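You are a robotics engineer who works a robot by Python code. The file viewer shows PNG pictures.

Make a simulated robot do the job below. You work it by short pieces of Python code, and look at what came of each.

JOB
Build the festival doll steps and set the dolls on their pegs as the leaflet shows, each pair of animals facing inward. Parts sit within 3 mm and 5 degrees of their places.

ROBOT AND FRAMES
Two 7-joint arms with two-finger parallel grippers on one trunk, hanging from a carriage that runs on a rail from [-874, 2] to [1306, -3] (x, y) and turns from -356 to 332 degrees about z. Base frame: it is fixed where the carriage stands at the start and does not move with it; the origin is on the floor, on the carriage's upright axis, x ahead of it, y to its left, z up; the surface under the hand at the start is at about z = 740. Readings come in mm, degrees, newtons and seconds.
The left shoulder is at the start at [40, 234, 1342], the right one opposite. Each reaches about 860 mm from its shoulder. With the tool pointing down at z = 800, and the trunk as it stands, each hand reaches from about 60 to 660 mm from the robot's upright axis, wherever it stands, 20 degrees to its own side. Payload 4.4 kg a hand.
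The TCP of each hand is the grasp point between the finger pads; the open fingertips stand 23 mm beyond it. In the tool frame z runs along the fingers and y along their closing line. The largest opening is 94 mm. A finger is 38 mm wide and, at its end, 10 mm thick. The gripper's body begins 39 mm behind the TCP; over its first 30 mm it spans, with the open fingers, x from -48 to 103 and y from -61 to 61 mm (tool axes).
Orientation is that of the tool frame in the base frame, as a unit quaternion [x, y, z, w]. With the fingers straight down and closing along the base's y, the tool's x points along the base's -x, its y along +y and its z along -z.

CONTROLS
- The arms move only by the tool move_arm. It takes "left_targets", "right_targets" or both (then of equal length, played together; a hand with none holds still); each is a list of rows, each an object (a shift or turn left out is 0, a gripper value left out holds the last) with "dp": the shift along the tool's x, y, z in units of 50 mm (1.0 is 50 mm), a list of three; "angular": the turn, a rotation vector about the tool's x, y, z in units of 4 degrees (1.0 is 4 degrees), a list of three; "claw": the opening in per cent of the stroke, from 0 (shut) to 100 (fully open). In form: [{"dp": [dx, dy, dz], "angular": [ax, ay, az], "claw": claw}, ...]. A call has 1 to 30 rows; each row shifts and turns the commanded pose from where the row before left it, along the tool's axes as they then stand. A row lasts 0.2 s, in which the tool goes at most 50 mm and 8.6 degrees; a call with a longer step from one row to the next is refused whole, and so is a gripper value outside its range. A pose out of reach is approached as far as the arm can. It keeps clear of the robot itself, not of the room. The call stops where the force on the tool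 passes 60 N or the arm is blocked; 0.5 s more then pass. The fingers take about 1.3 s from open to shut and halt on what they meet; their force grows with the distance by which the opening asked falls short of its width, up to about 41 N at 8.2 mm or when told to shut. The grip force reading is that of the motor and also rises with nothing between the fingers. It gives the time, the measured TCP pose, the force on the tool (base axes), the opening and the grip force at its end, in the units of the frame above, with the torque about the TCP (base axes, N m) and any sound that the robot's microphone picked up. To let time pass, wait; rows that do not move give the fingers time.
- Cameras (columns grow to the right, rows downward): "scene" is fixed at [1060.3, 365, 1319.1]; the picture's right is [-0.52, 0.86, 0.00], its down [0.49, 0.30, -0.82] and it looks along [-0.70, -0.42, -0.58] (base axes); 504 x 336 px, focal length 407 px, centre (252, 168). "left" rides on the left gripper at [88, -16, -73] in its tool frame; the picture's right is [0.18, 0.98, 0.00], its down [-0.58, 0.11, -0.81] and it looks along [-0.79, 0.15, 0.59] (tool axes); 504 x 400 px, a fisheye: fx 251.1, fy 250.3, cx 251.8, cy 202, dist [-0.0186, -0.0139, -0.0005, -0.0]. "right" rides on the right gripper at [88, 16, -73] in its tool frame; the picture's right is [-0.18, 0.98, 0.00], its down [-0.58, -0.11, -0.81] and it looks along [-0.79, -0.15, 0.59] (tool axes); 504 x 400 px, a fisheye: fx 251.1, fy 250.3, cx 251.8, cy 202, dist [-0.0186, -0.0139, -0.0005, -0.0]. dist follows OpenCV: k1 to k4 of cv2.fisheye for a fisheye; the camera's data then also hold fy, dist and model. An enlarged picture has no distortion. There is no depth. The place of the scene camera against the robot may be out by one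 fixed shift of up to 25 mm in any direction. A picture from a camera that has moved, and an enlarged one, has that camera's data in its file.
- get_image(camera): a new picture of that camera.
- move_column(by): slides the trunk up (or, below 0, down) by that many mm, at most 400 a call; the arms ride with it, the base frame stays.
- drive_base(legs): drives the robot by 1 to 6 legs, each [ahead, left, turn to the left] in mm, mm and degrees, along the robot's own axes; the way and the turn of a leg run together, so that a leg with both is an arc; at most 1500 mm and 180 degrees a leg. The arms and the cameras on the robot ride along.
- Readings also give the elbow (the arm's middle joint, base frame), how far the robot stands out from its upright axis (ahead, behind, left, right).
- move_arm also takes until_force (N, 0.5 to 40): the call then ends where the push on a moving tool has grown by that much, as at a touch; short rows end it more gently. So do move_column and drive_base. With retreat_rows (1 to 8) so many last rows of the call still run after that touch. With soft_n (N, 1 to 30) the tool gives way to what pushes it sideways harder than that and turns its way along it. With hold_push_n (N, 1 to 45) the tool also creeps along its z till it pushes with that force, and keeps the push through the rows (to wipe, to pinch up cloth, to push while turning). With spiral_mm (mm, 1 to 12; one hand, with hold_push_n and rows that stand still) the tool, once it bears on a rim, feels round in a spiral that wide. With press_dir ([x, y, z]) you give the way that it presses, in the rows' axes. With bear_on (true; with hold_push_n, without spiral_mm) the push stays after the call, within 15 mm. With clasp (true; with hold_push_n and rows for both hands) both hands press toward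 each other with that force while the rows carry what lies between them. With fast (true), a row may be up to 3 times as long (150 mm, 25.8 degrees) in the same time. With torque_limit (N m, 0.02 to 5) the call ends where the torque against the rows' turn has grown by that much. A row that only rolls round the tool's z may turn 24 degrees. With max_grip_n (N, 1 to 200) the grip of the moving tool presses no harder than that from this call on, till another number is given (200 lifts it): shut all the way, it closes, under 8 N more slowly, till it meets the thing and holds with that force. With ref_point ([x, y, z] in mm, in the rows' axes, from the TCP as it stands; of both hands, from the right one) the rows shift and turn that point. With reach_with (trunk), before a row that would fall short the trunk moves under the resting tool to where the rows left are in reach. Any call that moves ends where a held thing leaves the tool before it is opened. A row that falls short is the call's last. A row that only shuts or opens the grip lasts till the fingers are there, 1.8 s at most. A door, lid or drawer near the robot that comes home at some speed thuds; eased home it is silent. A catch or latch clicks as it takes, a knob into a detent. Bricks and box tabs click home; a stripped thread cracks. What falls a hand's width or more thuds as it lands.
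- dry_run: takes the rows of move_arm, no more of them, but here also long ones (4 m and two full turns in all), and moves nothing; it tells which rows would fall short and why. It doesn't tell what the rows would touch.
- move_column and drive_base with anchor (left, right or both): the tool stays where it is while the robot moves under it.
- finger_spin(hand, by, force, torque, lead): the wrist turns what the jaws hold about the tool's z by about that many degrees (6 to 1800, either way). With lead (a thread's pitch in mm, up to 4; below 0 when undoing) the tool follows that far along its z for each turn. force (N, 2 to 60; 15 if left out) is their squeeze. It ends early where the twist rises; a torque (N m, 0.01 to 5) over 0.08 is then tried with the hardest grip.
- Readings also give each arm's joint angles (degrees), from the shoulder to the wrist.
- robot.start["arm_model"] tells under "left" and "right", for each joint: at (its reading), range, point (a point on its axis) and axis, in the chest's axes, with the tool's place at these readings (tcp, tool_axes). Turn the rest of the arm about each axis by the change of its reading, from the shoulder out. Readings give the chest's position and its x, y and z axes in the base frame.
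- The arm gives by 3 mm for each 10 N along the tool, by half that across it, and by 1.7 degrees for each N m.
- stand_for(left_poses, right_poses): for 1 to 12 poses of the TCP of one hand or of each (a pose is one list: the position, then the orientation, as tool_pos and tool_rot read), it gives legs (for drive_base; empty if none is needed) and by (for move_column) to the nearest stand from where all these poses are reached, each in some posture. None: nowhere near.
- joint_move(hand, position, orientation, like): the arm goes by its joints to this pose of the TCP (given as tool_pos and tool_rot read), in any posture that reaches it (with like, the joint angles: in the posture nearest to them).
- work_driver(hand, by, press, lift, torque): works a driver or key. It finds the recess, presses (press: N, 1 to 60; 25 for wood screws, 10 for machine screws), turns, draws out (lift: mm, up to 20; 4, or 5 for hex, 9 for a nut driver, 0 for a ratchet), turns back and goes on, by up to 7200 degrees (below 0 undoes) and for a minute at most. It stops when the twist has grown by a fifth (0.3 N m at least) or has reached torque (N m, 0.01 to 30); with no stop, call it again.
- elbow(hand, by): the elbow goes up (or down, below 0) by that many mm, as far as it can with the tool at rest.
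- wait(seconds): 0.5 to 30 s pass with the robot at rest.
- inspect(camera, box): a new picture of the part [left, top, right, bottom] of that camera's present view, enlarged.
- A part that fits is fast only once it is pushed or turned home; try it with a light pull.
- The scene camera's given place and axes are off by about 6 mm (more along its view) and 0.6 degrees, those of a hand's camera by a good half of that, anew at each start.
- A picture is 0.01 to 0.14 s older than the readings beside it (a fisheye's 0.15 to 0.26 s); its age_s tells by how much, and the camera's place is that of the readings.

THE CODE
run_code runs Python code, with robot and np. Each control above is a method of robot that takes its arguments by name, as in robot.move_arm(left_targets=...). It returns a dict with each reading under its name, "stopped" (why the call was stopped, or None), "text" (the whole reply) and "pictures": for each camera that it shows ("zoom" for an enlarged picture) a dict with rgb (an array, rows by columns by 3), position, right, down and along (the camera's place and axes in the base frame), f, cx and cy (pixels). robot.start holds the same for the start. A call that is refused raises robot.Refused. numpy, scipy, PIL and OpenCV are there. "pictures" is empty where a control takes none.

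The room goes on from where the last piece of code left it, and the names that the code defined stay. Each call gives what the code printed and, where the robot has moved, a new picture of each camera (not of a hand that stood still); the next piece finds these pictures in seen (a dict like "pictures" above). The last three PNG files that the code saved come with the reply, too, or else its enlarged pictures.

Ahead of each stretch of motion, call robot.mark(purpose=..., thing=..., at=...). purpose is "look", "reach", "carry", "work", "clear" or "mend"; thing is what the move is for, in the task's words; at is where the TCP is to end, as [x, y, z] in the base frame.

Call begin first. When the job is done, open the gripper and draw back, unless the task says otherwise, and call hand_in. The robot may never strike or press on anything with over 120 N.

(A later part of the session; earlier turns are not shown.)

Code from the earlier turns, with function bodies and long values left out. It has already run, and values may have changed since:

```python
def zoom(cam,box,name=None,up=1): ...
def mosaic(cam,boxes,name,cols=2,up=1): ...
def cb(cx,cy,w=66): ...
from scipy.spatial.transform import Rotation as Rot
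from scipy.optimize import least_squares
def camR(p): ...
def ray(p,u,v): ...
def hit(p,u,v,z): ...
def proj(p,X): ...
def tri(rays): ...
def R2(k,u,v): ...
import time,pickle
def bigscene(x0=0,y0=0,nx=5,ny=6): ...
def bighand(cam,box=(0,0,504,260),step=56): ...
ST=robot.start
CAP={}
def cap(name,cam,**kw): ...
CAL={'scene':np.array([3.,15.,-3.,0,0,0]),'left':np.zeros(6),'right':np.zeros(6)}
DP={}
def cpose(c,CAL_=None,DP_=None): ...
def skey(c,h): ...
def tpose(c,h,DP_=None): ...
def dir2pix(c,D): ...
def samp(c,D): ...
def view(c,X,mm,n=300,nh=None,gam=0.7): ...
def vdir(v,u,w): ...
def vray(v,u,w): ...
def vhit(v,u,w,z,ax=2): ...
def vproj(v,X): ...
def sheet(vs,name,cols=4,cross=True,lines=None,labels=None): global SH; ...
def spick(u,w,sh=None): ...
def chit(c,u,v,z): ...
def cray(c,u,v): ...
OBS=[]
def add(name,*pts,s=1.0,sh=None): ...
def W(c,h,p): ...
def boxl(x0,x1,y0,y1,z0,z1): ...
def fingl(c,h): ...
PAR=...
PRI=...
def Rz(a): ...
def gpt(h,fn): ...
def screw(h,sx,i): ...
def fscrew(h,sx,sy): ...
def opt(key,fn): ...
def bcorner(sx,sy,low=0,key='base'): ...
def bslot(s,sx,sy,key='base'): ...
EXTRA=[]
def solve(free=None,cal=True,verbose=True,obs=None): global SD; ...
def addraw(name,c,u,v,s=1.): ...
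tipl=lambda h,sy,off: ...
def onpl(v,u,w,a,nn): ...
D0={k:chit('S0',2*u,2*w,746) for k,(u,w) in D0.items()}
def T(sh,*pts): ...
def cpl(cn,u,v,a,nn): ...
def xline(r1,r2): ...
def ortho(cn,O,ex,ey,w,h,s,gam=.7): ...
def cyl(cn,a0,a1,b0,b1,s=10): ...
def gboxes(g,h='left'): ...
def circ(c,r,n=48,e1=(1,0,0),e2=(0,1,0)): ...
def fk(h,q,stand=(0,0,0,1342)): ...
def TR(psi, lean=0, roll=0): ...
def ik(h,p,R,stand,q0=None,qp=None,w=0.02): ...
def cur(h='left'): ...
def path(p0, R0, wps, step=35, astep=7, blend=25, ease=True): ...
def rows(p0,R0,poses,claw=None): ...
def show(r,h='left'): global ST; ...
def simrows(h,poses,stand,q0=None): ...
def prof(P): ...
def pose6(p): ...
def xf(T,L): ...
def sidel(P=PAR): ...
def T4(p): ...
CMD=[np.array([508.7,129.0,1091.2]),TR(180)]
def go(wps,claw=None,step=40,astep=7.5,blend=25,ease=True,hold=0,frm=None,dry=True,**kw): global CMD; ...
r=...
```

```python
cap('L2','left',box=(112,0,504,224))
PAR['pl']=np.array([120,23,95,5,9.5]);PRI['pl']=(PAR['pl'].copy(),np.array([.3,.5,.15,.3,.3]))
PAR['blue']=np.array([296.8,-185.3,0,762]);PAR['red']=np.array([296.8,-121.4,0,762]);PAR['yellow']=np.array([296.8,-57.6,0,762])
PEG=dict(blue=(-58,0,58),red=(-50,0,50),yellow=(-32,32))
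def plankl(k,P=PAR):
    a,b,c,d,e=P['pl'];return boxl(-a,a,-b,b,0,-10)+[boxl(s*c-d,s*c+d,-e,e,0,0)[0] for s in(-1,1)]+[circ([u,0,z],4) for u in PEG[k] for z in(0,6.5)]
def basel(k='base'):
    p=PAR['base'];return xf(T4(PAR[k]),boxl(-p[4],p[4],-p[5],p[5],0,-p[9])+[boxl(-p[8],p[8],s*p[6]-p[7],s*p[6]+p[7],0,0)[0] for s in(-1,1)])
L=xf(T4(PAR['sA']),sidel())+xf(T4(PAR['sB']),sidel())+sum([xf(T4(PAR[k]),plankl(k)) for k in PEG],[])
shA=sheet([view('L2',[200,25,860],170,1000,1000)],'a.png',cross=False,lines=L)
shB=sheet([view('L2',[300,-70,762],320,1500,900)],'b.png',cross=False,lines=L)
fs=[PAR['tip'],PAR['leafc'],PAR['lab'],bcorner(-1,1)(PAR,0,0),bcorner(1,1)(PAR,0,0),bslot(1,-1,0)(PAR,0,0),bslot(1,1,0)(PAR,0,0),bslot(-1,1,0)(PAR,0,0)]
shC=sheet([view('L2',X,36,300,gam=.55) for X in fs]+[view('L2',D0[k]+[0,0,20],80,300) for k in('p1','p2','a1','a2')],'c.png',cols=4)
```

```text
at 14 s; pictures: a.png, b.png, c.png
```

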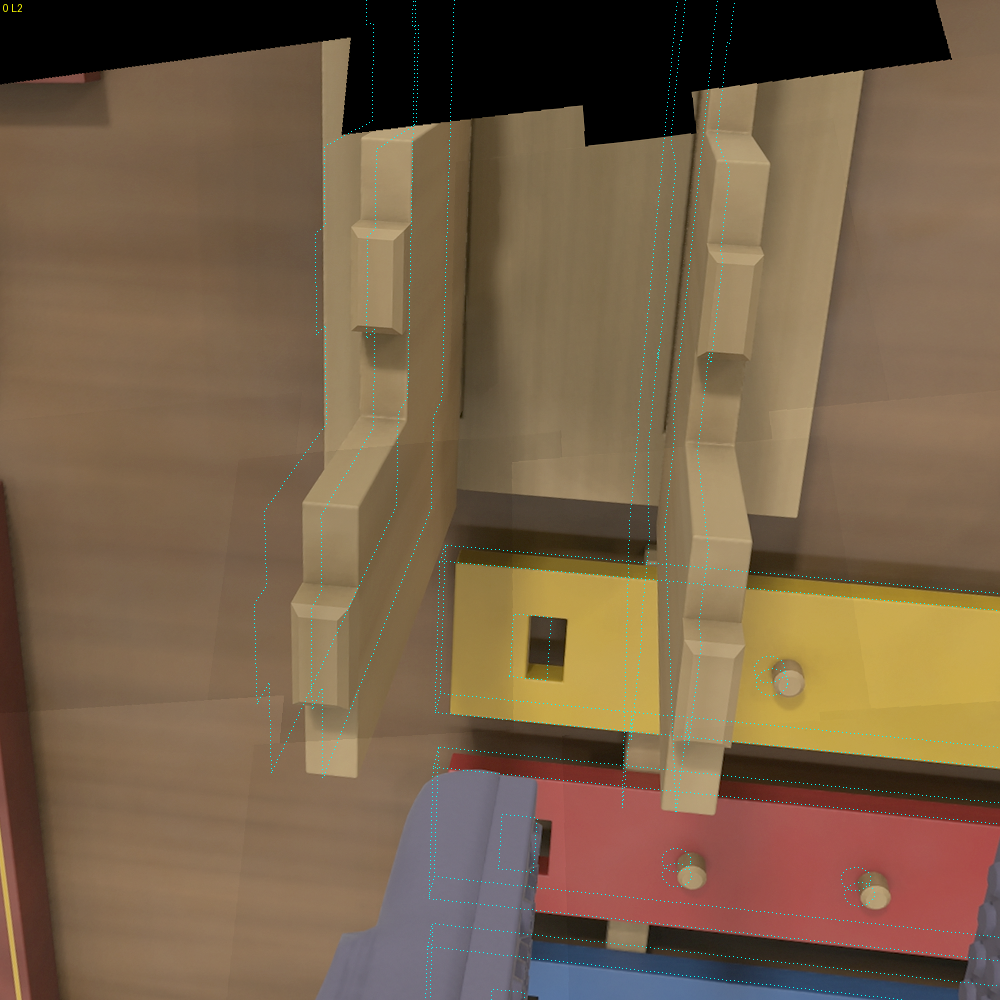

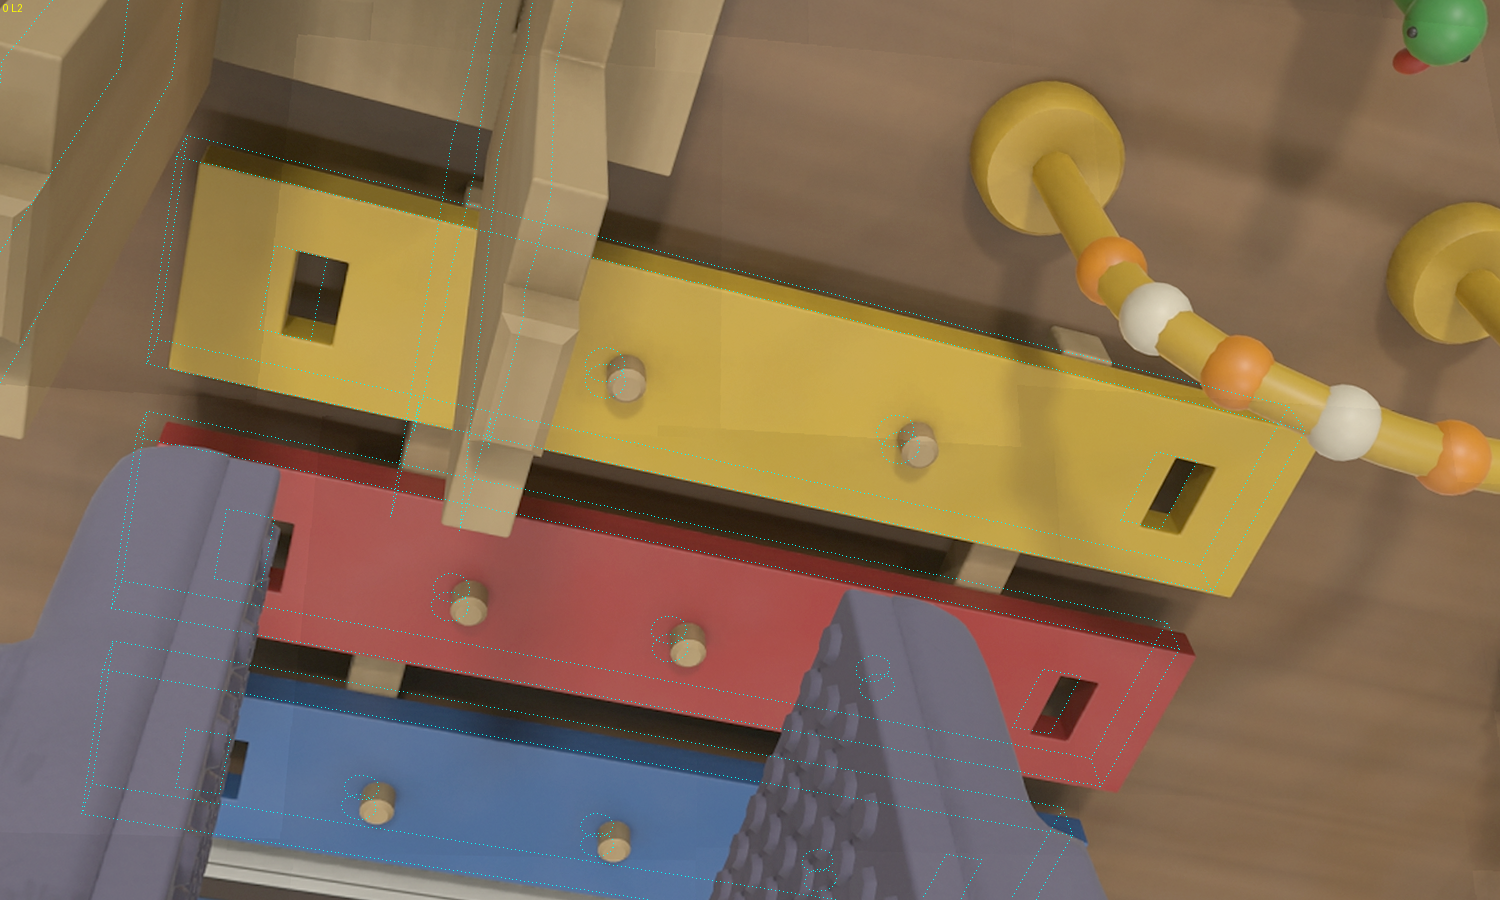

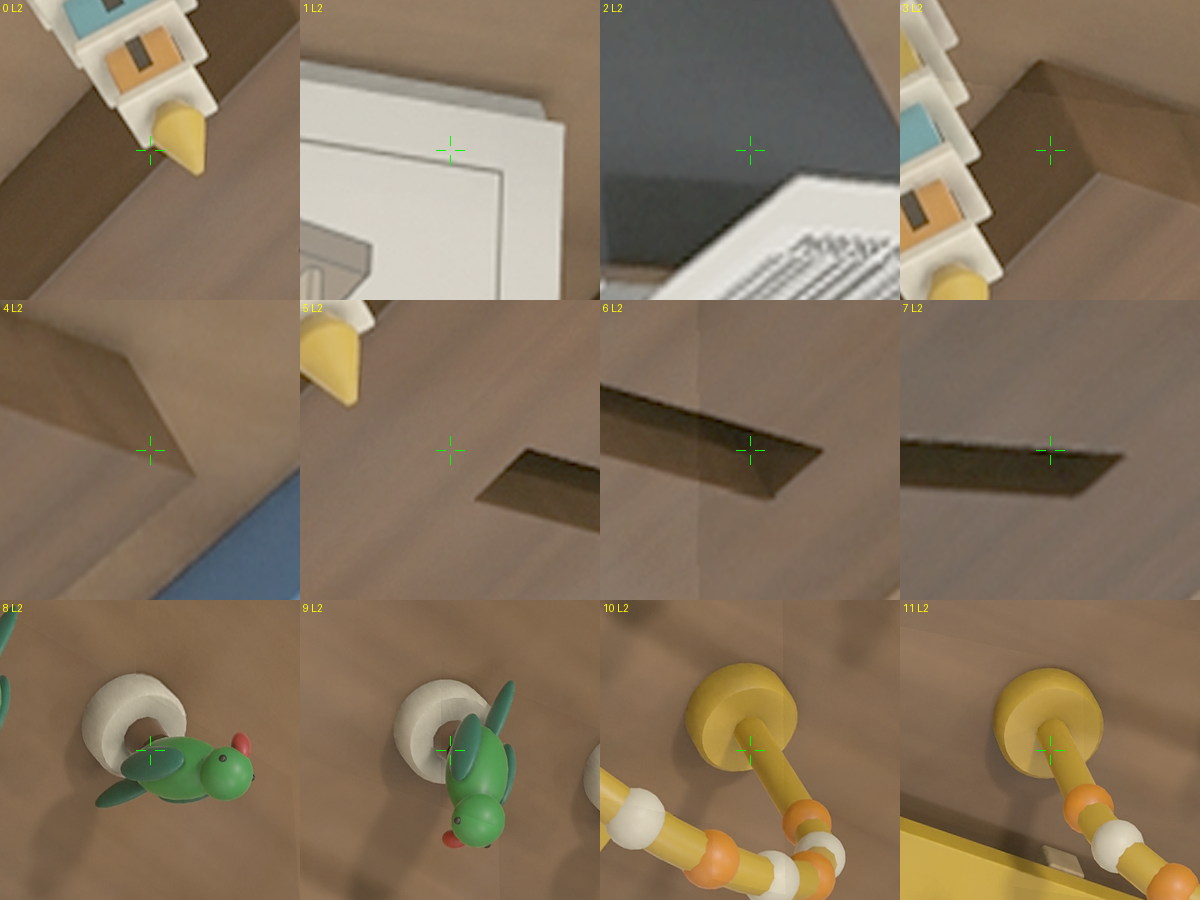

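```python
STANDS=[(10.0,1)]
DP[('frame',1)]=np.array([-5.,0,0,0,0,0])
def fid(st):
    k=0
    for t,i in STANDS:
        if st['clock']>t: k=i
    return k
def corr(st,h,o,R,D):
    e=D.get((h,)+tuple(st[h+'_tool_pos']))
    if e is not None:
        t=np.array(st[h+'_tool_pos']);E=Rot.from_rotvec(np.radians(e[3:])).as_matrix();o=t+e[:3]+E@(o-t);R=E@R
    e=D.get(('frame',fid(st)))
    if e is not None:
        t=np.array([400.,-100,900]);E=Rot.from_rotvec(np.radians(e[3:])).as_matrix();o=t+e[:3]+E@(o-t);R=E@R
    return o,R
def cpose(c,CAL_=None,DP_=None):
    CAL_=CAL_ or CAL; DP_=DP if DP_ is None else DP_
    d=CAL_[c['cam']]
    if '_R' not in c: c['_R']=camR(c)
    R=c['_R']; o=np.array(c['position'],float)
    if c['cam']=='scene': return o+d[:3],Rot.from_rotvec(np.radians(d[3:])).as_matrix()@R
    return corr(c['st'],c['cam'],o+R@d[:3],R@Rot.from_rotvec(np.radians(d[3:])).as_matrix(),DP_)
def tpose(c,h='left',DP_=None):
    return corr(c['st'],h,np.array(c['st'][h+'_tool_pos'],float),Rot.from_quat(c['st'][h+'_tool_rot']).as_matrix(),DP if DP_ is None else DP_)
def cur(h='left'): return tpose({'st':ST},h)
for k in('L0','L2'):
    c=CAP[k];t=np.array(c['st']['left_tool_pos']);R=Rot.from_quat(c['st']['left_tool_rot']).as_matrix();print(R.T@(c['position']-t),(R.T@camR(c)).round(4).tolist())
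c=seen['left'];print(c['position'])
```

```text
[ 86.34 -17.84 -71.29] [[0.1834, -0.5813, -0.7927], [0.983, 0.1073, 0.1488], [-0.0015, -0.8066, 0.5912]]
[ 87.03 -14.89 -71.65] [[0.1836, -0.5814, -0.7926], [0.983, 0.1087, 0.1479], [0.0001, -0.8063, 0.5915]]
[ 216.3  111.  1059.2]
at 14 s; pictures: none, as the robot has not moved
```

```python
MNT={}
for k,h,y in(('L0','left',-16),('R0','right',16)):
    c=CAP[k];R=Rot.from_quat(c['st'][h+'_tool_rot']).as_matrix();MNT[h]=(np.array([88.,y,-73]),R.T@camR(c))
def cpose(c,CAL_=None,DP_=None):
    CAL_=CAL_ or CAL; DP_=DP if DP_ is None else DP_
    d=CAL_[c['cam']]
    if '_R' not in c: c['_R']=camR(c)
    if c['cam']=='scene': return np.array(c['position'])+d[:3],Rot.from_rotvec(np.radians(d[3:])).as_matrix()@c['_R']
    t,R=tpose(c,c['cam'],DP_);m,M=MNT[c['cam']]
    return t+R@(m+d[:3]),R@M@Rot.from_rotvec(np.radians(d[3:])).as_matrix()
def solve(free=None,cal=True,verbose=True,obs=None,dps=None,nfev=15):
    obs=OBS if obs is None else obs
    for n,c,d,s in obs:
        if isinstance(n,str) and n not in PAR:
            PAR[n]=tri([(cpose(c2)[0],cpose(c2)[1]@d2) for n2,c2,d2,_ in obs if n2==n])[0]
        for h in([c['cam']] if c['cam']!='scene' else [])+([n.h] if hasattr(n,'h') else []): DP.setdefault(skey(c,h),np.zeros(6))
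    items=[(PAR,k) for k in(free if free is not None else PAR)]+([(CAL,k) for k in CAL]+[(DP,k) for k in DP] if cal else [(DP,k) for k in dps or []])
    x0=np.concatenate([D[k] for D,k in items])
    def unpack(x):
        P,C,D=dict(PAR),dict(CAL),dict(DP);i=0
        for S,k in items:
            n=len(S[k]);(P if S is PAR else C if S is CAL else D)[k]=x[i:i+n];i+=n
        return P,C,D
    def res(x,det=False):
        P,C,D=unpack(x);r=[];cp={}
        for n,c,d,s in obs:
            if id(c) not in cp: cp[id(c)]=cpose(c,C,D)
            o,R=cp[id(c)];X=P[n] if isinstance(n,str) else n(P,c,D)
            q=(X-o)@R;w=(2440 if c['cam']=='scene' else 1200)/s/0.7
            if q.ndim==1:
                q=q/np.sqrt(q@q);e=(q-d)*w
            else:
                a,b=q;nn=np.array([a[1]*b[2]-a[2]*b[1],a[2]*b[0]-a[0]*b[2],a[0]*b[1]-a[1]*b[0]]);e=np.array([nn@d/np.sqrt(nn@nn)*w])
            r.append(e)
        if det: return r
        r.append(C['scene']/[15,15,15,.5,.5,.5]);r+= [C[h]/[2,2,2.5,.3,.3,.3] for h in('left','right')]
        r+=[e/([8,3,1,.1,.1,.6] if k[0]=='frame' else [.7,.7,.7,.09,.09,.09]) for k,e in D.items()]
        r+=[(P[k]-m)/s for k,(m,s) in PRI.items()]
        r+=[np.atleast_1d(f(P)) for f in EXTRA]
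        return np.concatenate(r)
    sol=least_squares(res,x0,loss='soft_l1',f_scale=2.5,max_nfev=nfev,x_scale='jac',ftol=1e-5) if False else least_squares(res,x0,method='lm',max_nfev=nfev*(len(x0)+1),ftol=1e-4)
    P,C,D=unpack(sol.x);PAR.update(P);CAL.update(C);DP.update(D)
    sd=np.sqrt(np.diag(np.linalg.pinv(sol.jac.T@sol.jac)));i=0;global SD;SD={}
    for S,k in items: SD[k]=sd[i:i+len(S[k])];i+=len(S[k])
    e=np.array([np.linalg.norm(a) for a in res(sol.x,True)])
    print('n',len(e),'rms',np.sqrt((e**2).mean()).round(2),'bad',[(int(i),obs[i][0] if isinstance(obs[i][0],str) else obs[i][0].nm,obs[i][1]['name'],round(float(e[i]),1)) for i in np.nonzero(e>3)[0]][:20])
    if verbose and cal:
        for k in CAL: print(k,CAL[k],'+-',SD[k])
        for k in DP:
            if k[0]=='frame': print(k,DP[k],'+-',SD[k])
add('tip',(197,172),sh=shC);add('leafc',(502,172),sh=shC);add('lab',(798,174),sh=shC)
add(bcorner(-1,1),(1100,174),sh=shC);add(bcorner(-1,1,1),(1042,60),sh=shC);add(bcorner(1,1),(196,477),sh=shC)
add(bslot(1,-1,1),(528,448),sh=shC);add(bslot(1,-1,-1),(473,500),sh=shC);add(bslot(1,1,1),(826,450),sh=shC);add(bslot(1,1,-1),(772,499),sh=shC);add(bslot(-1,1,1),(1128,454),sh=shC);add(bslot(-1,1,-1),(1075,497),sh=shC)
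def pc(k,sx,sy,z=0): return opt(k,lambda p,P:[sx*P['pl'][0],sy*P['pl'][1],z])
def ph(k,s,sx,sy): return opt(k,lambda p,P:[s*P['pl'][2]+sx*P['pl'][3],sy*P['pl'][4],0])
PAR['pegh']=np.array([8.]);PRI['pegh']=(np.array([8.]),np.array([2.]))
def pg(k,u): return opt(k,lambda p,P:[u,0,P['pegh'][0]])
for f,pt in[(pc('yellow',-1,1),(200,161)),(pc('yellow',-1,-1),(169,369)),(pc('yellow',1,-1),(1230,597)),(pc('red',1,1),(1195,656)),(pc('red',1,-1),(1119,793)),(ph('yellow',-1,-1,1),(296,249)),(ph('yellow',-1,1,1),(349,262)),(ph('yellow',1,-1,1),(1176,458)),(ph('yellow',1,1,1),(1216,467)),(ph('red',1,-1,1),(1062,675)),(ph('red',1,1,1),(1098,683)),(pg('yellow',-32),(626,384)),(pg('yellow',32),(919,451)),(pg('red',-50),(469,610)),(pg('red',0),(688,652)),(pg('blue',-58),(376,811)),(pg('blue',0),(614,849))]: add(f,pt,sh=shB,s=1.5)
def sp(k,i,s): return opt(k,lambda p,P:[prof(P)[i][0],s*P['sd'][5],prof(P)[i][1]])
print(list(enumerate(np.round(prof(PAR)).tolist())))
for f,pt in[(sp('sA',1,1),(661,809)),(sp('sA',1,-1),(715,814)),(sp('sA',6,1),(692,536)),(sp('sA',6,-1),(751,540)),(sp('sA',12,-1),(769,163)),(sp('sA',12,1),(717,161)),(sp('sB',1,1),(306,772)),(sp('sB',1,-1),(357,778)),(sp('sB',6,1),(303,502)),(sp('sB',6,-1),(359,506)),(sp('sB',12,-1),(412,140)),(sp('sB',12,1),(362,138))]: add(f,pt,sh=shA,s=2)
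s1=dict(vs=[view('S1',[205,55,820],230,1300,1200)],cols=1);s0=dict(vs=[view('S0',[310,-115,755],300,1600,1000)],cols=1)
for k,pts in(('sA',{0:(175,838),1:(217,246),6:(473,321),7:(455,539),12:(720,618),13:(695,829),18:(961,913),19:(937,1085)}),('sB',{1:(371,127),6:(619,198),7:(598,406),12:(853,483),13:(827,684),18:(1083,763),19:(1058,929)})):
    for i,pt in pts.items(): add(sp(k,i,-1),pt,sh=s1)
for k,pts in dict(blue=[(50,590),(247,662),(957,118),(776,64),(173,559),(253,587),(289,565),(210,536),(749,136),(826,159),(851,141),(775,117)],red=[(330,696),(541,771),(1225,198),(1035,141),(457,662),(543,693),(577,667),(492,637),(1013,215),(1096,239),(1119,220),(1038,196)],yellow=[(628,808),(853,887),None,(1308,220),(757,772),(848,805),(880,778),(790,745),(1293,299),(1379,325),(1400,304),(1316,279)]).items():
    o=[(1,-1),(1,1),(-1,1),(-1,-1)]
    for f,pt in zip([pc(k,*a) for a in o]+[ph(k,s,*a) for s in(1,-1) for a in o],pts):
        if pt: add(f,pt,sh=s0)
for (k,u),pt in zip([('blue',58),('blue',0),('blue',-58),('red',50),('red',0),('red',-50),('yellow',32)],[(352,439),(531,305),(699,182),(658,516),(807,395),(948,283),(1009,571)]): add(pg(k,u),pt,sh=s0)
EXTRA[:]=[lambda P:np.array([P['sA'][3]-P['sB'][3],P['red'][3]-P['blue'][3],P['red'][3]-P['yellow'][3]])/.1]
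t=time.time();solve();print(time.time()-t)
for k in('base','sA','sB','sd','pl','pegh','blue','red','yellow','scr'): print(k,PAR[k],SD[k])
print(DP,cur())
```

```text
[(0, [-75.0, 0.0]), (1, [-75.0, 120.0]), (2, [-57.0, 120.0]), (3, [-57.0, 127.0]), (4, [-39.0, 127.0]), (5, [-39.0, 120.0]), (6, [-26.0, 120.0]), (7, [-26.0, 78.0]), (8, [-7.0, 78.0]), (9, [-7.0, 85.0]), (10, [11.0, 85.0]), (11, [11.0, 78.0]), (12, [24.0, 78.0]), (13, [24.0, 36.0]), (14, [43.0, 36.0]), (15, [43.0, 43.0]), (16, [61.0, 43.0]), (17, [61.0, 36.0]), (18, [75.0, 36.0]), (19, [75.0, 0.0]), (20, [50.0, 0.0]), (21, [50.0, -14.0]), (22, [-50.0, -14.0]), (23, [-50.0, 0.0]), (24, [-75.0, 0.0])]
n 174 rms 0.74 bad []
scene [-4.32 14.86 -0.14  0.07  0.02  0.57] +- [1.14 1.24 0.97 0.04 0.04 0.1 ]
left [-4.57 -1.14  2.43  0.18 -0.48 -0.56] +- [0.29 0.17 0.48 0.09 0.1  0.08]
right [-1.29  0.74  0.4  -0.23  0.    0.25] +- [0.29 0.18 0.49 0.09 0.11 0.08]
('frame', 1) [-2.48 -0.64 -0.93  0.    0.12  0.06] +- [1.02 1.07 0.71 0.08 0.08 0.13]
1.4807348251342773
base [ 664.64 -224.81    0.35  759.91   87.81  129.89   95.05    4.95   50.52   19.39] [0.67 0.66 0.1  0.72 0.13 0.18 0.13 0.06 0.09 0.2 ]
sA [229.86  54.65  89.96 760.23] [0.74 0.8  0.16 0.75]
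sB [169.87  54.74  89.93 760.23] [0.77 0.88 0.17 0.76]
sd [ 35.61  77.57 119.62 -25.32  24.79   4.38] [0.23 0.23 0.25 0.14 0.17 0.07]
pl [119.96  22.7   95.13   4.93   9.39] [0.14 0.09 0.1  0.07 0.07]
pegh [6.88] [0.13]
blue [ 294.62 -186.55   -0.15  760.73] [0.68 0.72 0.12 0.72]
red [ 294.76 -122.48   -0.11  760.74] [0.65 0.7  0.12 0.72]
yellow [294.78 -58.55  -0.09 760.7 ] [0.64 0.7  0.11 0.72]
scr [ 26.71  21.59  39.4  -48.6 ] [0.25 0.09 0.13 0.46]
{('left', 508.7, 129.9, 1011.3): array([ 0.55,  0.05,  0.49,  0.11, -0.01,  0.03]), ('right', 513.7, -293.4, 1045.8): array([-0.52, -0.04, -0.04,  0.  , -0.03,  0.01]), ('frame', 1): array([-2.48, -0.64, -0.93,  0.  ,  0.12,  0.06]), ('left', 230.2, 23.6, 987.8): array([-0.02, -0.04, -0.46,  0.02,  0.12, -0.  ])} (array([227.76,  22.74, 986.78]), array([[ 0.01,  1.  , -0.  ],
       [ 1.  , -0.01, -0.  ],
       [-0.  , -0.  , -1.  ]]))
at 14 s; pictures: none, as the robot has not moved
```

```python
def yaw(R): return np.degrees(np.arctan2(R[1,0],R[0,0]))
p,R=cur();CMD=[p,TR(yaw(R)-.1)]
def on(k,l): T=T4(PAR[k]);return T[0]+T[1]@np.array(l,float)
G=on('sA',[-30,0,97]);print(G)
robot.mark(purpose='reach',thing='first side of the steps',at=G.round().tolist())
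go([(G+[0,0,60],TR(90)),(G,TR(90))],step=30)
cap('L3','left',box=(140,20,476,244))
L=xf(T4(PAR['sA']),sidel())+xf(T4(PAR['sB']),sidel())+sum([xf(T4(PAR[k]),plankl(k)) for k in PEG],[])+fingl('L3','left')
shA=sheet([view('L3',W('L3','left',[0,0,10]),150,1100,900)],'a.png',cross=False,lines=L)
```

```text
[229.84  24.65 857.23]
stopped: None | t 15.5
  tool_pos [231.8, 26.0, 858.4];  tool_rot [0.708, 0.706, -0.002, 0.001];  wrist_force [-0.7, 0.8, -0.3];  ft_torque [-0.01, -0.01, 0.01];  finger_gap 38.2;  finger_force 0.1;  joint angles [10.6, 32.7, -103.8, 116.3, 2.9, -82.1, 67.9];  elbow [527.7, 148.7, 1092.5];  chest position [131.7, -0.1, 1422.5];
  * left joints allow a turn about the tool's z of [280.0, -190.0]
  * stops so far 1
  rows 7 err [-0.74  0.52  0.6 ] [-0.24  0.2  -0.1 ]
at 16 s; pictures: scene, left, a.png
```

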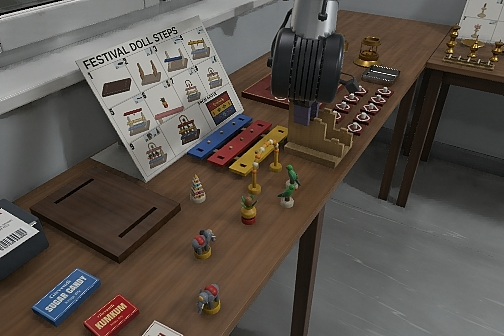

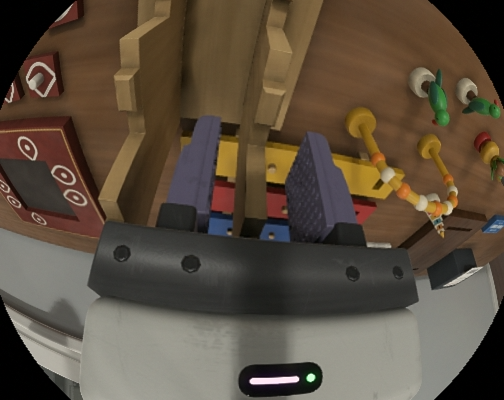

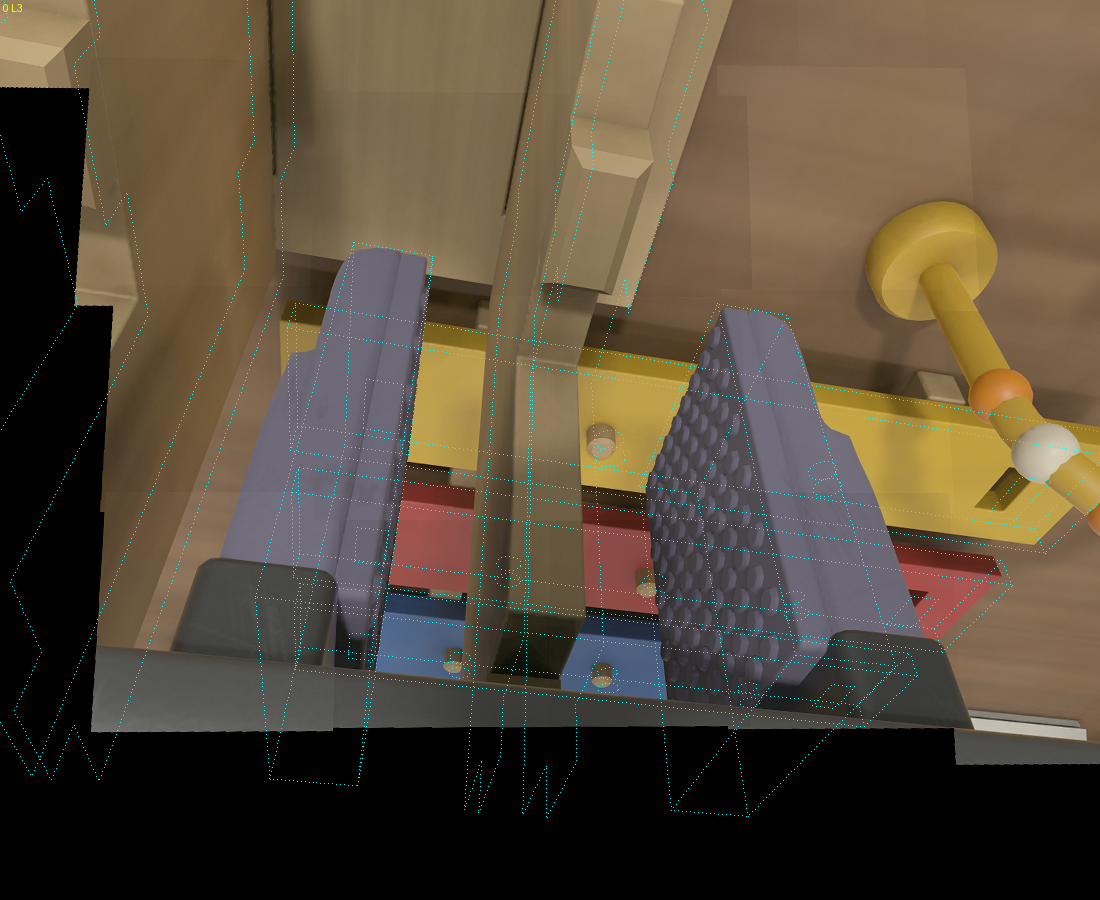

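```python
for f,pt in[(sp('sA',7,1),(519,355)),(sp('sA',7,-1),(579,364)),(sp('sA',6,1),(510,610)),(sp('sA',6,-1),(585,617)),(sp('sA',11,1),(572,117)),(sp('sA',11,-1),(647,127)),(pg('yellow',-32),(601,447)),(pg('blue',0),(602,682)),(pc('yellow',-1,1),(280,321)),(pc('yellow',1,-1),(1038,544)),(pc('red',1,1),(1004,576))]: add(f,pt,sh=shA,s=2)
solve(verbose=False);p,R=cur();G=on('sA',[-30,0,97]);print(p,G,np.degrees(Rot.from_matrix(R@TR(90).T).as_rotvec()),DP[('frame',1)])
d=G-p;d[1:]=0
assert abs(d[0])<3
go([(CMD[0]+d,CMD[1])],claw=0,hold=4)
```

```text
n 185 rms 0.82 bad []
[230.97  24.8  860.58] [229.79  24.44 856.84] [-0.18  0.08 -0.15] [-1.6  -0.9   0.21  0.02  0.09  0.03]
stopped: None | t 16.6
  tool_pos [231.3, 25.8, 858.2];  tool_rot [0.708, 0.706, -0.001, 0.001];  wrist_force [-0.8, 0.3, 0.7];  ft_torque [0.0, -0.01, 0.0];  finger_gap 8.7;  finger_force 41.5;  joint angles [10.6, 32.5, -103.8, 116.2, 2.9, -82.2, 67.9];  elbow [524.8, 146.4, 1090.9];  chest position [131.7, 0.0, 1422.6];
  * left_mean force [0.12, 0.05, -0.2]
  * right_mean force [0.16, 0.11, -0.02]
  * left joints allow a turn about the tool's z of [280.0, -190.0]
  * stops so far 1
  rows 5 err [0.89 0.16 1.5 ] [-0.14  0.09 -0.13]
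at 17 s; pictures: scene, left
```

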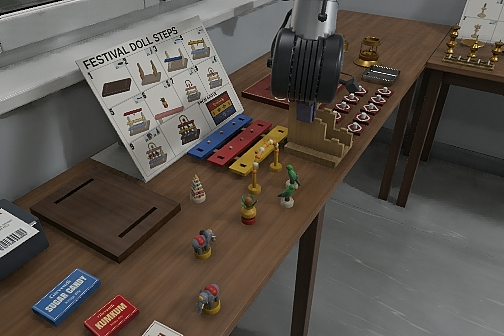

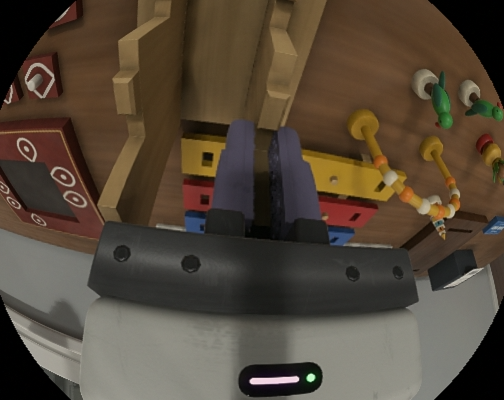

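```python
def boxp(x0,x1,y0,y1,z0,z1,s=4):
    g=[np.linspace(a,b,max(2,int(abs(b-a)/s)+1)) for a,b in((x0,x1),(y0,y1),(z0,z1))];o=[]
    for i in range(3):
        h=list(g);h[i]=g[i][[0,-1]];o.append(np.stack(np.meshgrid(*h),-1).reshape(-1,3))
    return np.vstack(o)
_i=np.arange(120)+.5;_SP=np.c_[np.sqrt(1-(1-_i/60)**2)*np.cos(2.39996*_i),np.sqrt(1-(1-_i/60)**2)*np.sin(2.39996*_i),1-_i/60]
def ellp(c,r,pitch=0): return np.array(c)+(_SP*r)@Rot.from_euler('y',pitch,degrees=True).as_matrix().T
def cylp(x,r,z0,z1): return np.vstack([circ([x,0,z],r,28) for z in np.linspace(z0,z1,int((z1-z0)/3)+2)])
SHP=dict(side=np.vstack([boxp(-75,-25,-4.5,4.5,0,120),boxp(-25,25,-4.5,4.5,0,78),boxp(25,75,-4.5,4.5,0,36)]+[boxp(c-9,c+9,-4.5,4.5,h,h+9) for c,h in((-48,120),(2,78),(52,36))]),
 plank=boxp(-120,120,-23,23,-10,0),
 arch=np.vstack([cylp(s*50,15,0,12) for s in(-1,1)]+[cylp(s*50,4.6,12,60) for s in(-1,1)]+[ellp([50*np.cos(a),0,60+50*np.sin(a)],6.3 if i%3==0 else 4.6) for i,a in enumerate(np.linspace(0,np.pi,25))]),
 pot=np.vstack([cylp(0,15,0,12),cylp(0,16,20,30),ellp([0,0,49],[8.3,8.3,11])]+[ellp([12.5,0,48],[2,3.5,9.5],40)@Rz(72*i).T for i in range(5)]),
 parrot=np.vstack([cylp(0,14,0,12),ellp([0,0,35],[8.5,8.5,16],33),ellp([9,0,50],6.8),ellp([16,0,47],3),ellp([-16,0,21],[2,3,10],55)]+[ellp([-3,s*7.5,33],[6,2.5,12],33) for s in(-1,1)]),
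 elephant=np.vstack([cylp(0,16,0,12),ellp([-2,0,35],[18,11,11]),ellp([17,0,40],8),ellp([27,0,25],[3,3,12])]+[ellp([10,s*11,40],[5,2,7]) for s in(-1,1)]),
 tower=np.vstack([cylp(0,17,0,12),ellp([0,0,61],[3.5,3.5,5])]+[boxp(-w,w,-w,w,12+9*i,21+9*i,3) for i,w in enumerate((12.2,10.3,8.4,6.5,4.7))]))
KIND=dict(sA='side',sB='side',blue='plank',red='plank',yellow='plank',arch='arch',pot='pot',p1='parrot',p2='parrot',e1='elephant',e2='elephant',tower='tower')
POSE={k:T4(PAR[k]) for k in('sA','sB','blue','red','yellow')}
for k,p in dict(arch=[386.5,3,0,740],pot=[525.5,43.9,41.5,740],p1=[437,87,100,740],p2=[375,67,-100,740],e1=[652,20,165,740],e2=[736,103,-2,740],tower=[525.4,-89.3,-25.7,740]).items(): POSE[k]=T4(p)
uu,vv=np.meshgrid(np.linspace(120,545,86),np.linspace(-12,295,62))
FIX=dict(leaflet=np.c_[uu.ravel(),-227-.5*vv.ravel(),751.7+.866*vv.ravel()],sill=boxp(-100,850,-420,-391,950,980,7),base=boxp(577,753,-355,-95,758,760,6),rack=boxp(140,260,-15,125,758,760,6),printer=boxp(790,920,-380,-205,740,815,7))
def sdbox(q,b):
    lo=np.array(b[0::2]);hi=np.array(b[1::2]);d=np.maximum(lo-q,q-hi);return np.linalg.norm(np.maximum(d,0),axis=1)+np.minimum(d.max(1),0)
from scipy.spatial import cKDTree
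STAND=[129,-2,-56.7,1422.6]
def world(ex=()): return {**FIX,**{k:xf(POSE[k],[SHP[KIND[k]]])[0] for k in POSE if k not in ex}}
def clear(poses,gap,held=None,H=None,ex=(),arm=True,top=4,pr=True):
    Wd=world(tuple(ex)+(held,));out={};q=np.array(ST['left_joint angles']);trees={k:cKDTree(v) for k,v in Wd.items()} if held else {}
    def rec(k,d,i):
        if k not in out or d<out[k][0]: out[k]=(round(float(d),1),i)
    B=gboxes(gap/2);B[2]=(-50,-26,-17,17,-82,-44);nm=['rail','body','bbox','cam']+['fing']*8
    for i,(p,R) in enumerate(poses):
        if arm: q,e=ik('left',p,R,STAND,q0=q,w=.01);P=fk('left',q,STAND)[2]
        rec(('grip','table'),(np.vstack([l for b in B for l in boxl(*b)])@R.T+p)[:,2].min()-740,i)
        for k,X in Wd.items():
            l=(X-p)@R;l=l[np.linalg.norm(l,axis=1)<260]
            if len(l):
                for b,n in zip(B,nm): rec((n,k),sdbox(l,b).min(),i)
                rec(('wrist',k),np.linalg.norm(l-[0,0,-162],axis=1).min()-56,i)
                rec(('wrist',k),sdbox(l,(-1,1,-1,1,-130,-96)).min()-36,i)
            if arm:
                a,b=P[5],P[3];t=np.clip((X-a)@(b-a)/((b-a)@(b-a)),0,1);rec(('arm',k),(np.linalg.norm(X-a-t[:,None]*(b-a),axis=1)-(45+35*t**3)).min(),i)
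            if held: rec((held,k),trees[k].query(p+(H[0]+SHP[KIND[held]]@H[1].T)@R.T)[0].min(),i)
    o=sorted(out.items(),key=lambda a:a[1][0])[:top]
    if pr: print('clear',o, ('q',q.round()) if arm else '')
    return o
def rel(T,O): return T[1].T@(O[0]-T[0]),T[1].T@O[1]
def toolfor(O,H): R=O[1]@H[1].T;return O[0]-R@H[0],R
def mul(T,H): return T[0]+T[1]@H[0],T[1]@H[1]
SHP['side']=np.vstack([SHP['side'],boxp(-50,50,-4.5,4.5,-17,0)])
H=(np.array([30.3,0,99.5]),np.diag([1.,-1,-1]))
tp,tR=toolfor((on('base',[0,-95,0]),Rz(PAR['base'][2])),H);print(tp)
p0=CMD[0]
wps=[(p0+[0,0,45],CMD[1]),(p0+[15,-15,122],TR(85)),([430,-130,980],TR(40)),([632,-235,945],TR(5)),(tp+[0,0,52],tR),(tp+[0,0,26],tR)]
clear(path(*CMD,wps,step=15)[6:],9,'sA',H,top=7)
```

```text
[ 634.82 -320.12  859.05]
clear [(('sA', 'arch'), (7.3, 10)), (('sA', 'base'), (8.6, 41)), (('body', 'sill'), (22.7, 40)), (('rail', 'sill'), (23.7, 40)), (('wrist', 'sill'), (33.9, 41)), (('bbox', 'leaflet'), (39.9, 41)), (('sA', 'leaflet'), (43.5, 35))] ('q', array([  58.,   30., -100.,   64.,   74.,  -55.,  -82.]))
at 17 s; pictures: none, as the robot has not moved
```

```python
wps=[(p0+[0,0,45],CMD[1]),(p0+[5,-35,128],TR(88)),([400,-160,1000],TR(45)),([632,-235,950],TR(5)),(tp+[0,0,55],tR),(tp+[0,0,27],tR)]
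o=clear(path(*CMD,wps,step=15)[6:],9,'sA',H,top=5)
assert o[1][1][0]>18
robot.mark(purpose='carry',thing='first side into the far slot of the base',at=tp.round().tolist())
go(wps,step=35)
cap('S4','scene',x0=10,y0=40,nx=3,ny=4);cap('L4','left',box=(84,0,420,224))
def lines4(v): return basel()+xf(mul(cur(),H),sidel())+[W('S4','left',[[sx*PAR['scr'][0],np.sign(i)*PAR['scr'][abs(i)],PAR['scr'][3]]]) for sx in(1,) for i in(-2,-1,1,2)]
shA=sheet([view('S4',[660,-320,850],260,1200,1200,gam=.6)],'a.png',cross=False,lines=lines4)
shB=sheet([view('L4',[665,-300,770],330,1200,1000,gam=.6)],'b.png',cross=False,lines=lines4)
```

```text
clear [(('sA', 'base'), (9.6, 43)), (('body', 'sill'), (22.7, 42)), (('rail', 'sill'), (23.7, 42)), (('sA', 'arch'), (30.9, 10)), (('wrist', 'sill'), (33.9, 43))] ('q', array([ 56.,  31., -96.,  64.,  71., -57., -83.]))
stopped: None | t 21.8
  tool_pos [637.5, -320.4, 888.0];  tool_rot [1.0, 0.003, -0.001, 0.004];  wrist_force [0.0, -0.5, 0.7];  ft_torque [0.05, 0.0, -0.02];  finger_gap 8.3;  finger_force 40.8;  joint angles [56.7, 31.0, -96.6, 64.4, 71.9, -56.7, -82.3];  elbow [640.1, -48.9, 1235.6];  chest position [131.8, -0.1, 1423.0];
  * left joints allow a turn about the tool's z of [90.0, -310.0]
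  * stops so far 1
  rows 23 err [ 1.19 -1.04  1.68] [-0.43  0.21  0.03]
at 22 s; pictures: scene, left, a.png, b.png
```

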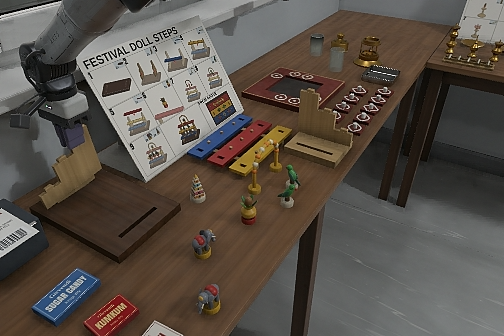

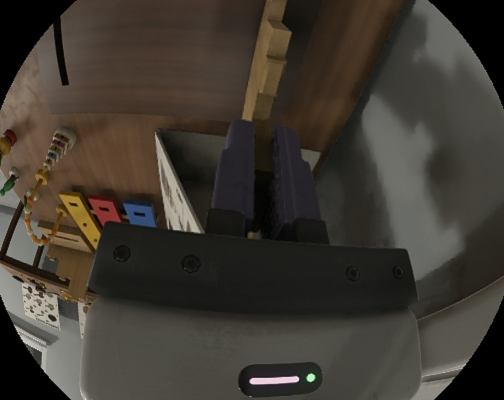

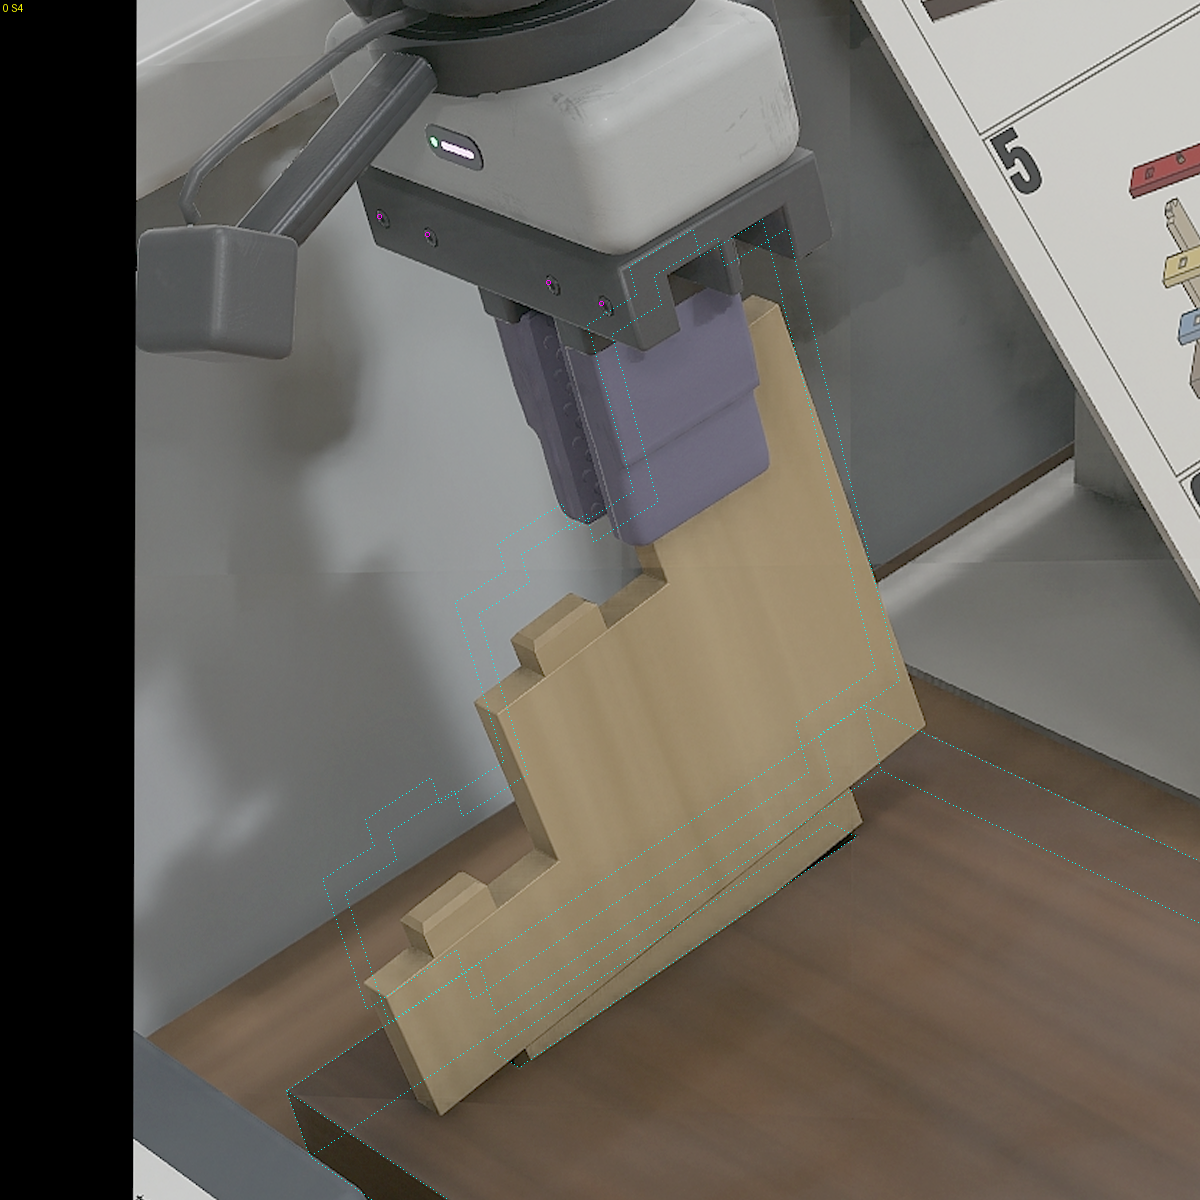

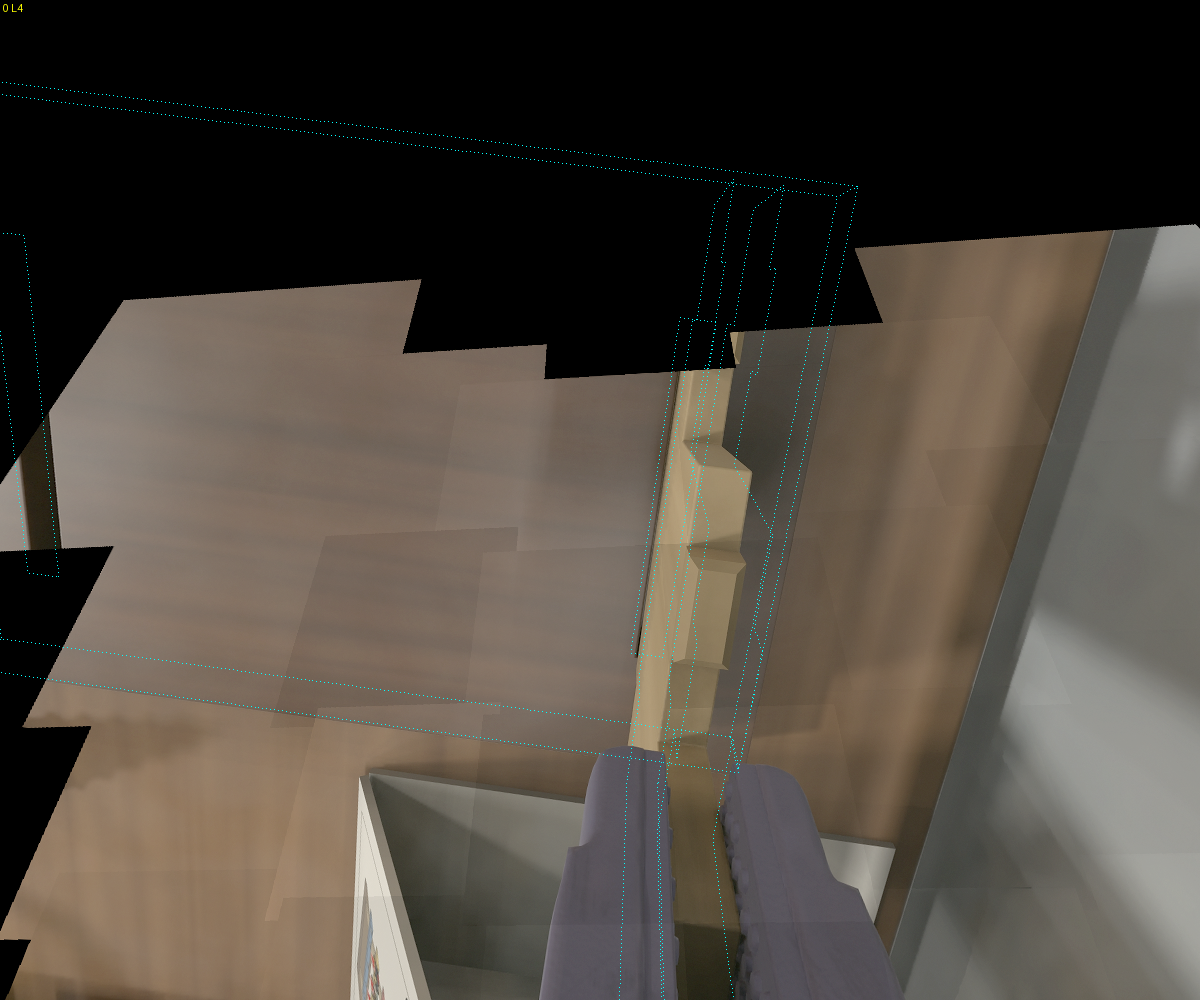

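```python
for i,pt in zip((2,1,-1,-2),((383,218),(431,237),(552,285),(606,306))): add(screw('left',1,i),pt,sh=shA)
add(bcorner(-1,-1),(740,772),sh=shB,s=4)
solve()
def fitpose(T0,pts,verbose=True,prior=None):
    # pts: (local point or line, sheet, (u,v))
    ob=[]
    for l,sh,pt in pts:
        v,a,b=spick(*pt,sh);ob.append((np.array(l,float),vray(v,a,b),.12 if v['c']['cam']=='scene' else .25))
    def TT(x): return T0[0]+x[:3],Rot.from_rotvec(np.radians(x[3:])).as_matrix()@T0[1]
    def res(x,det=False):
        t,R=TT(x);r=[]
        for l,(o,d),s in ob:
            X=t+l@R.T-o
            if X.ndim==1: r.append(np.cross(X,d)/s)
            else: n=np.cross(X[1]-X[0],d);r.append([X[0]@n/np.linalg.norm(n)/s])
        if det: return r
        return np.concatenate(r+[x/(np.array([20,20,20,10,10,10]) if prior is None else prior)])
    s=least_squares(res,np.zeros(6));sd=np.sqrt(np.diag(np.linalg.inv(s.jac.T@s.jac)))
    if verbose: print('fit',s.x,'+-',sd,'res',np.array([np.linalg.norm(a) for a in res(s.x,True)]).round(1))
    return TT(s.x)
def sl(i,s): x,z=prof(PAR)[i];return [x,s*PAR['sd'][5],z]
def perr(T,G): return np.r_[T[0]-G[0],np.degrees(Rot.from_matrix(T[1]@G[1].T).as_rotvec())]
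TA=fitpose(mul(cur(),H),[(sl(0,1),shA,(926,724)),(sl(1,1),shA,(778,305)),(sl(7,1),shA,(669,583)),(sl(12,1),shA,(497,713)),(sl(12,-1),shA,(474,703)),(sl(13,1),shA,(559,861)),(sl(18,1),shA,(386,996)),(sl(18,-1),shA,(364,983)),(sl(19,1),shA,(441,1116)),(sl(12,-1),shB,(752,471)),(sl(12,1),shB,(703,466)),(sl(13,1),shB,(684,442))])
GA=(on('base',[0,-95,0]),Rz(PAR['base'][2]));print(perr(TA,GA),rel(cur(),TA)[0],cur()[0])
for pt in[(849,790),(862,821),(845,835),(524,1050),(530,1059)]:
    X=onpl(shA['vs'][0],*pt,TA[0]+TA[1][:,1]*4.0,TA[1][:,1]);print(pt,TA[1].T@(X-TA[0]))
sheet([view('S4',X,50,600,gam=.6) for X in([615,-316,765],[712,-316,763])],'a.png',cross=False)
cap('S4b','scene',x0=275,y0=75,nx=1,ny=2)
sheet([view(k,[205,55,800],230,700,700) for k in('S1','S4b')],'b.png',cross=False,lines=xf(T4(PAR['sB']),sidel()[:1]));
```

```text
n 190 rms 0.81 bad []
scene [-4.15 15.22 -0.45  0.05  0.02  0.58] +- [1.07 1.15 0.9  0.04 0.04 0.09]
left [-4.57 -1.15  2.37  0.18 -0.48 -0.55] +- [0.28 0.14 0.48 0.07 0.07 0.07]
right [-1.29  0.76  0.33 -0.22 -0.01  0.24] +- [0.29 0.17 0.49 0.09 0.11 0.08]
('frame', 1) [-1.69 -0.67  0.07  0.03  0.11  0.03] +- [0.75 0.79 0.59 0.07 0.06 0.11]
fit [ -4.    -0.33 -21.25   0.2    5.32  -0.04] +- [0.11 0.18 0.12 0.1  0.07 0.09] res [1.2 1.3 1.8 2.7 1.3 0.6 1.1 1.3 2.6 1.2 1.1 2. ]
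[-3.57 -1.68  6.9  -0.24  5.54 -0.  ] [ 26.38   0.14 120.77] [ 635.74 -320.74  887.32]
(849, 790) [-49.84   4.    -1.08]
(862, 821) [-50.23   4.   -10.9 ]
(845, 835) [-44.7    4.   -10.95]
(524, 1050) [50.68  4.   -0.71]
(530, 1059) [50.24  4.   -3.84]
at 22 s; pictures: a.png, b.png
```

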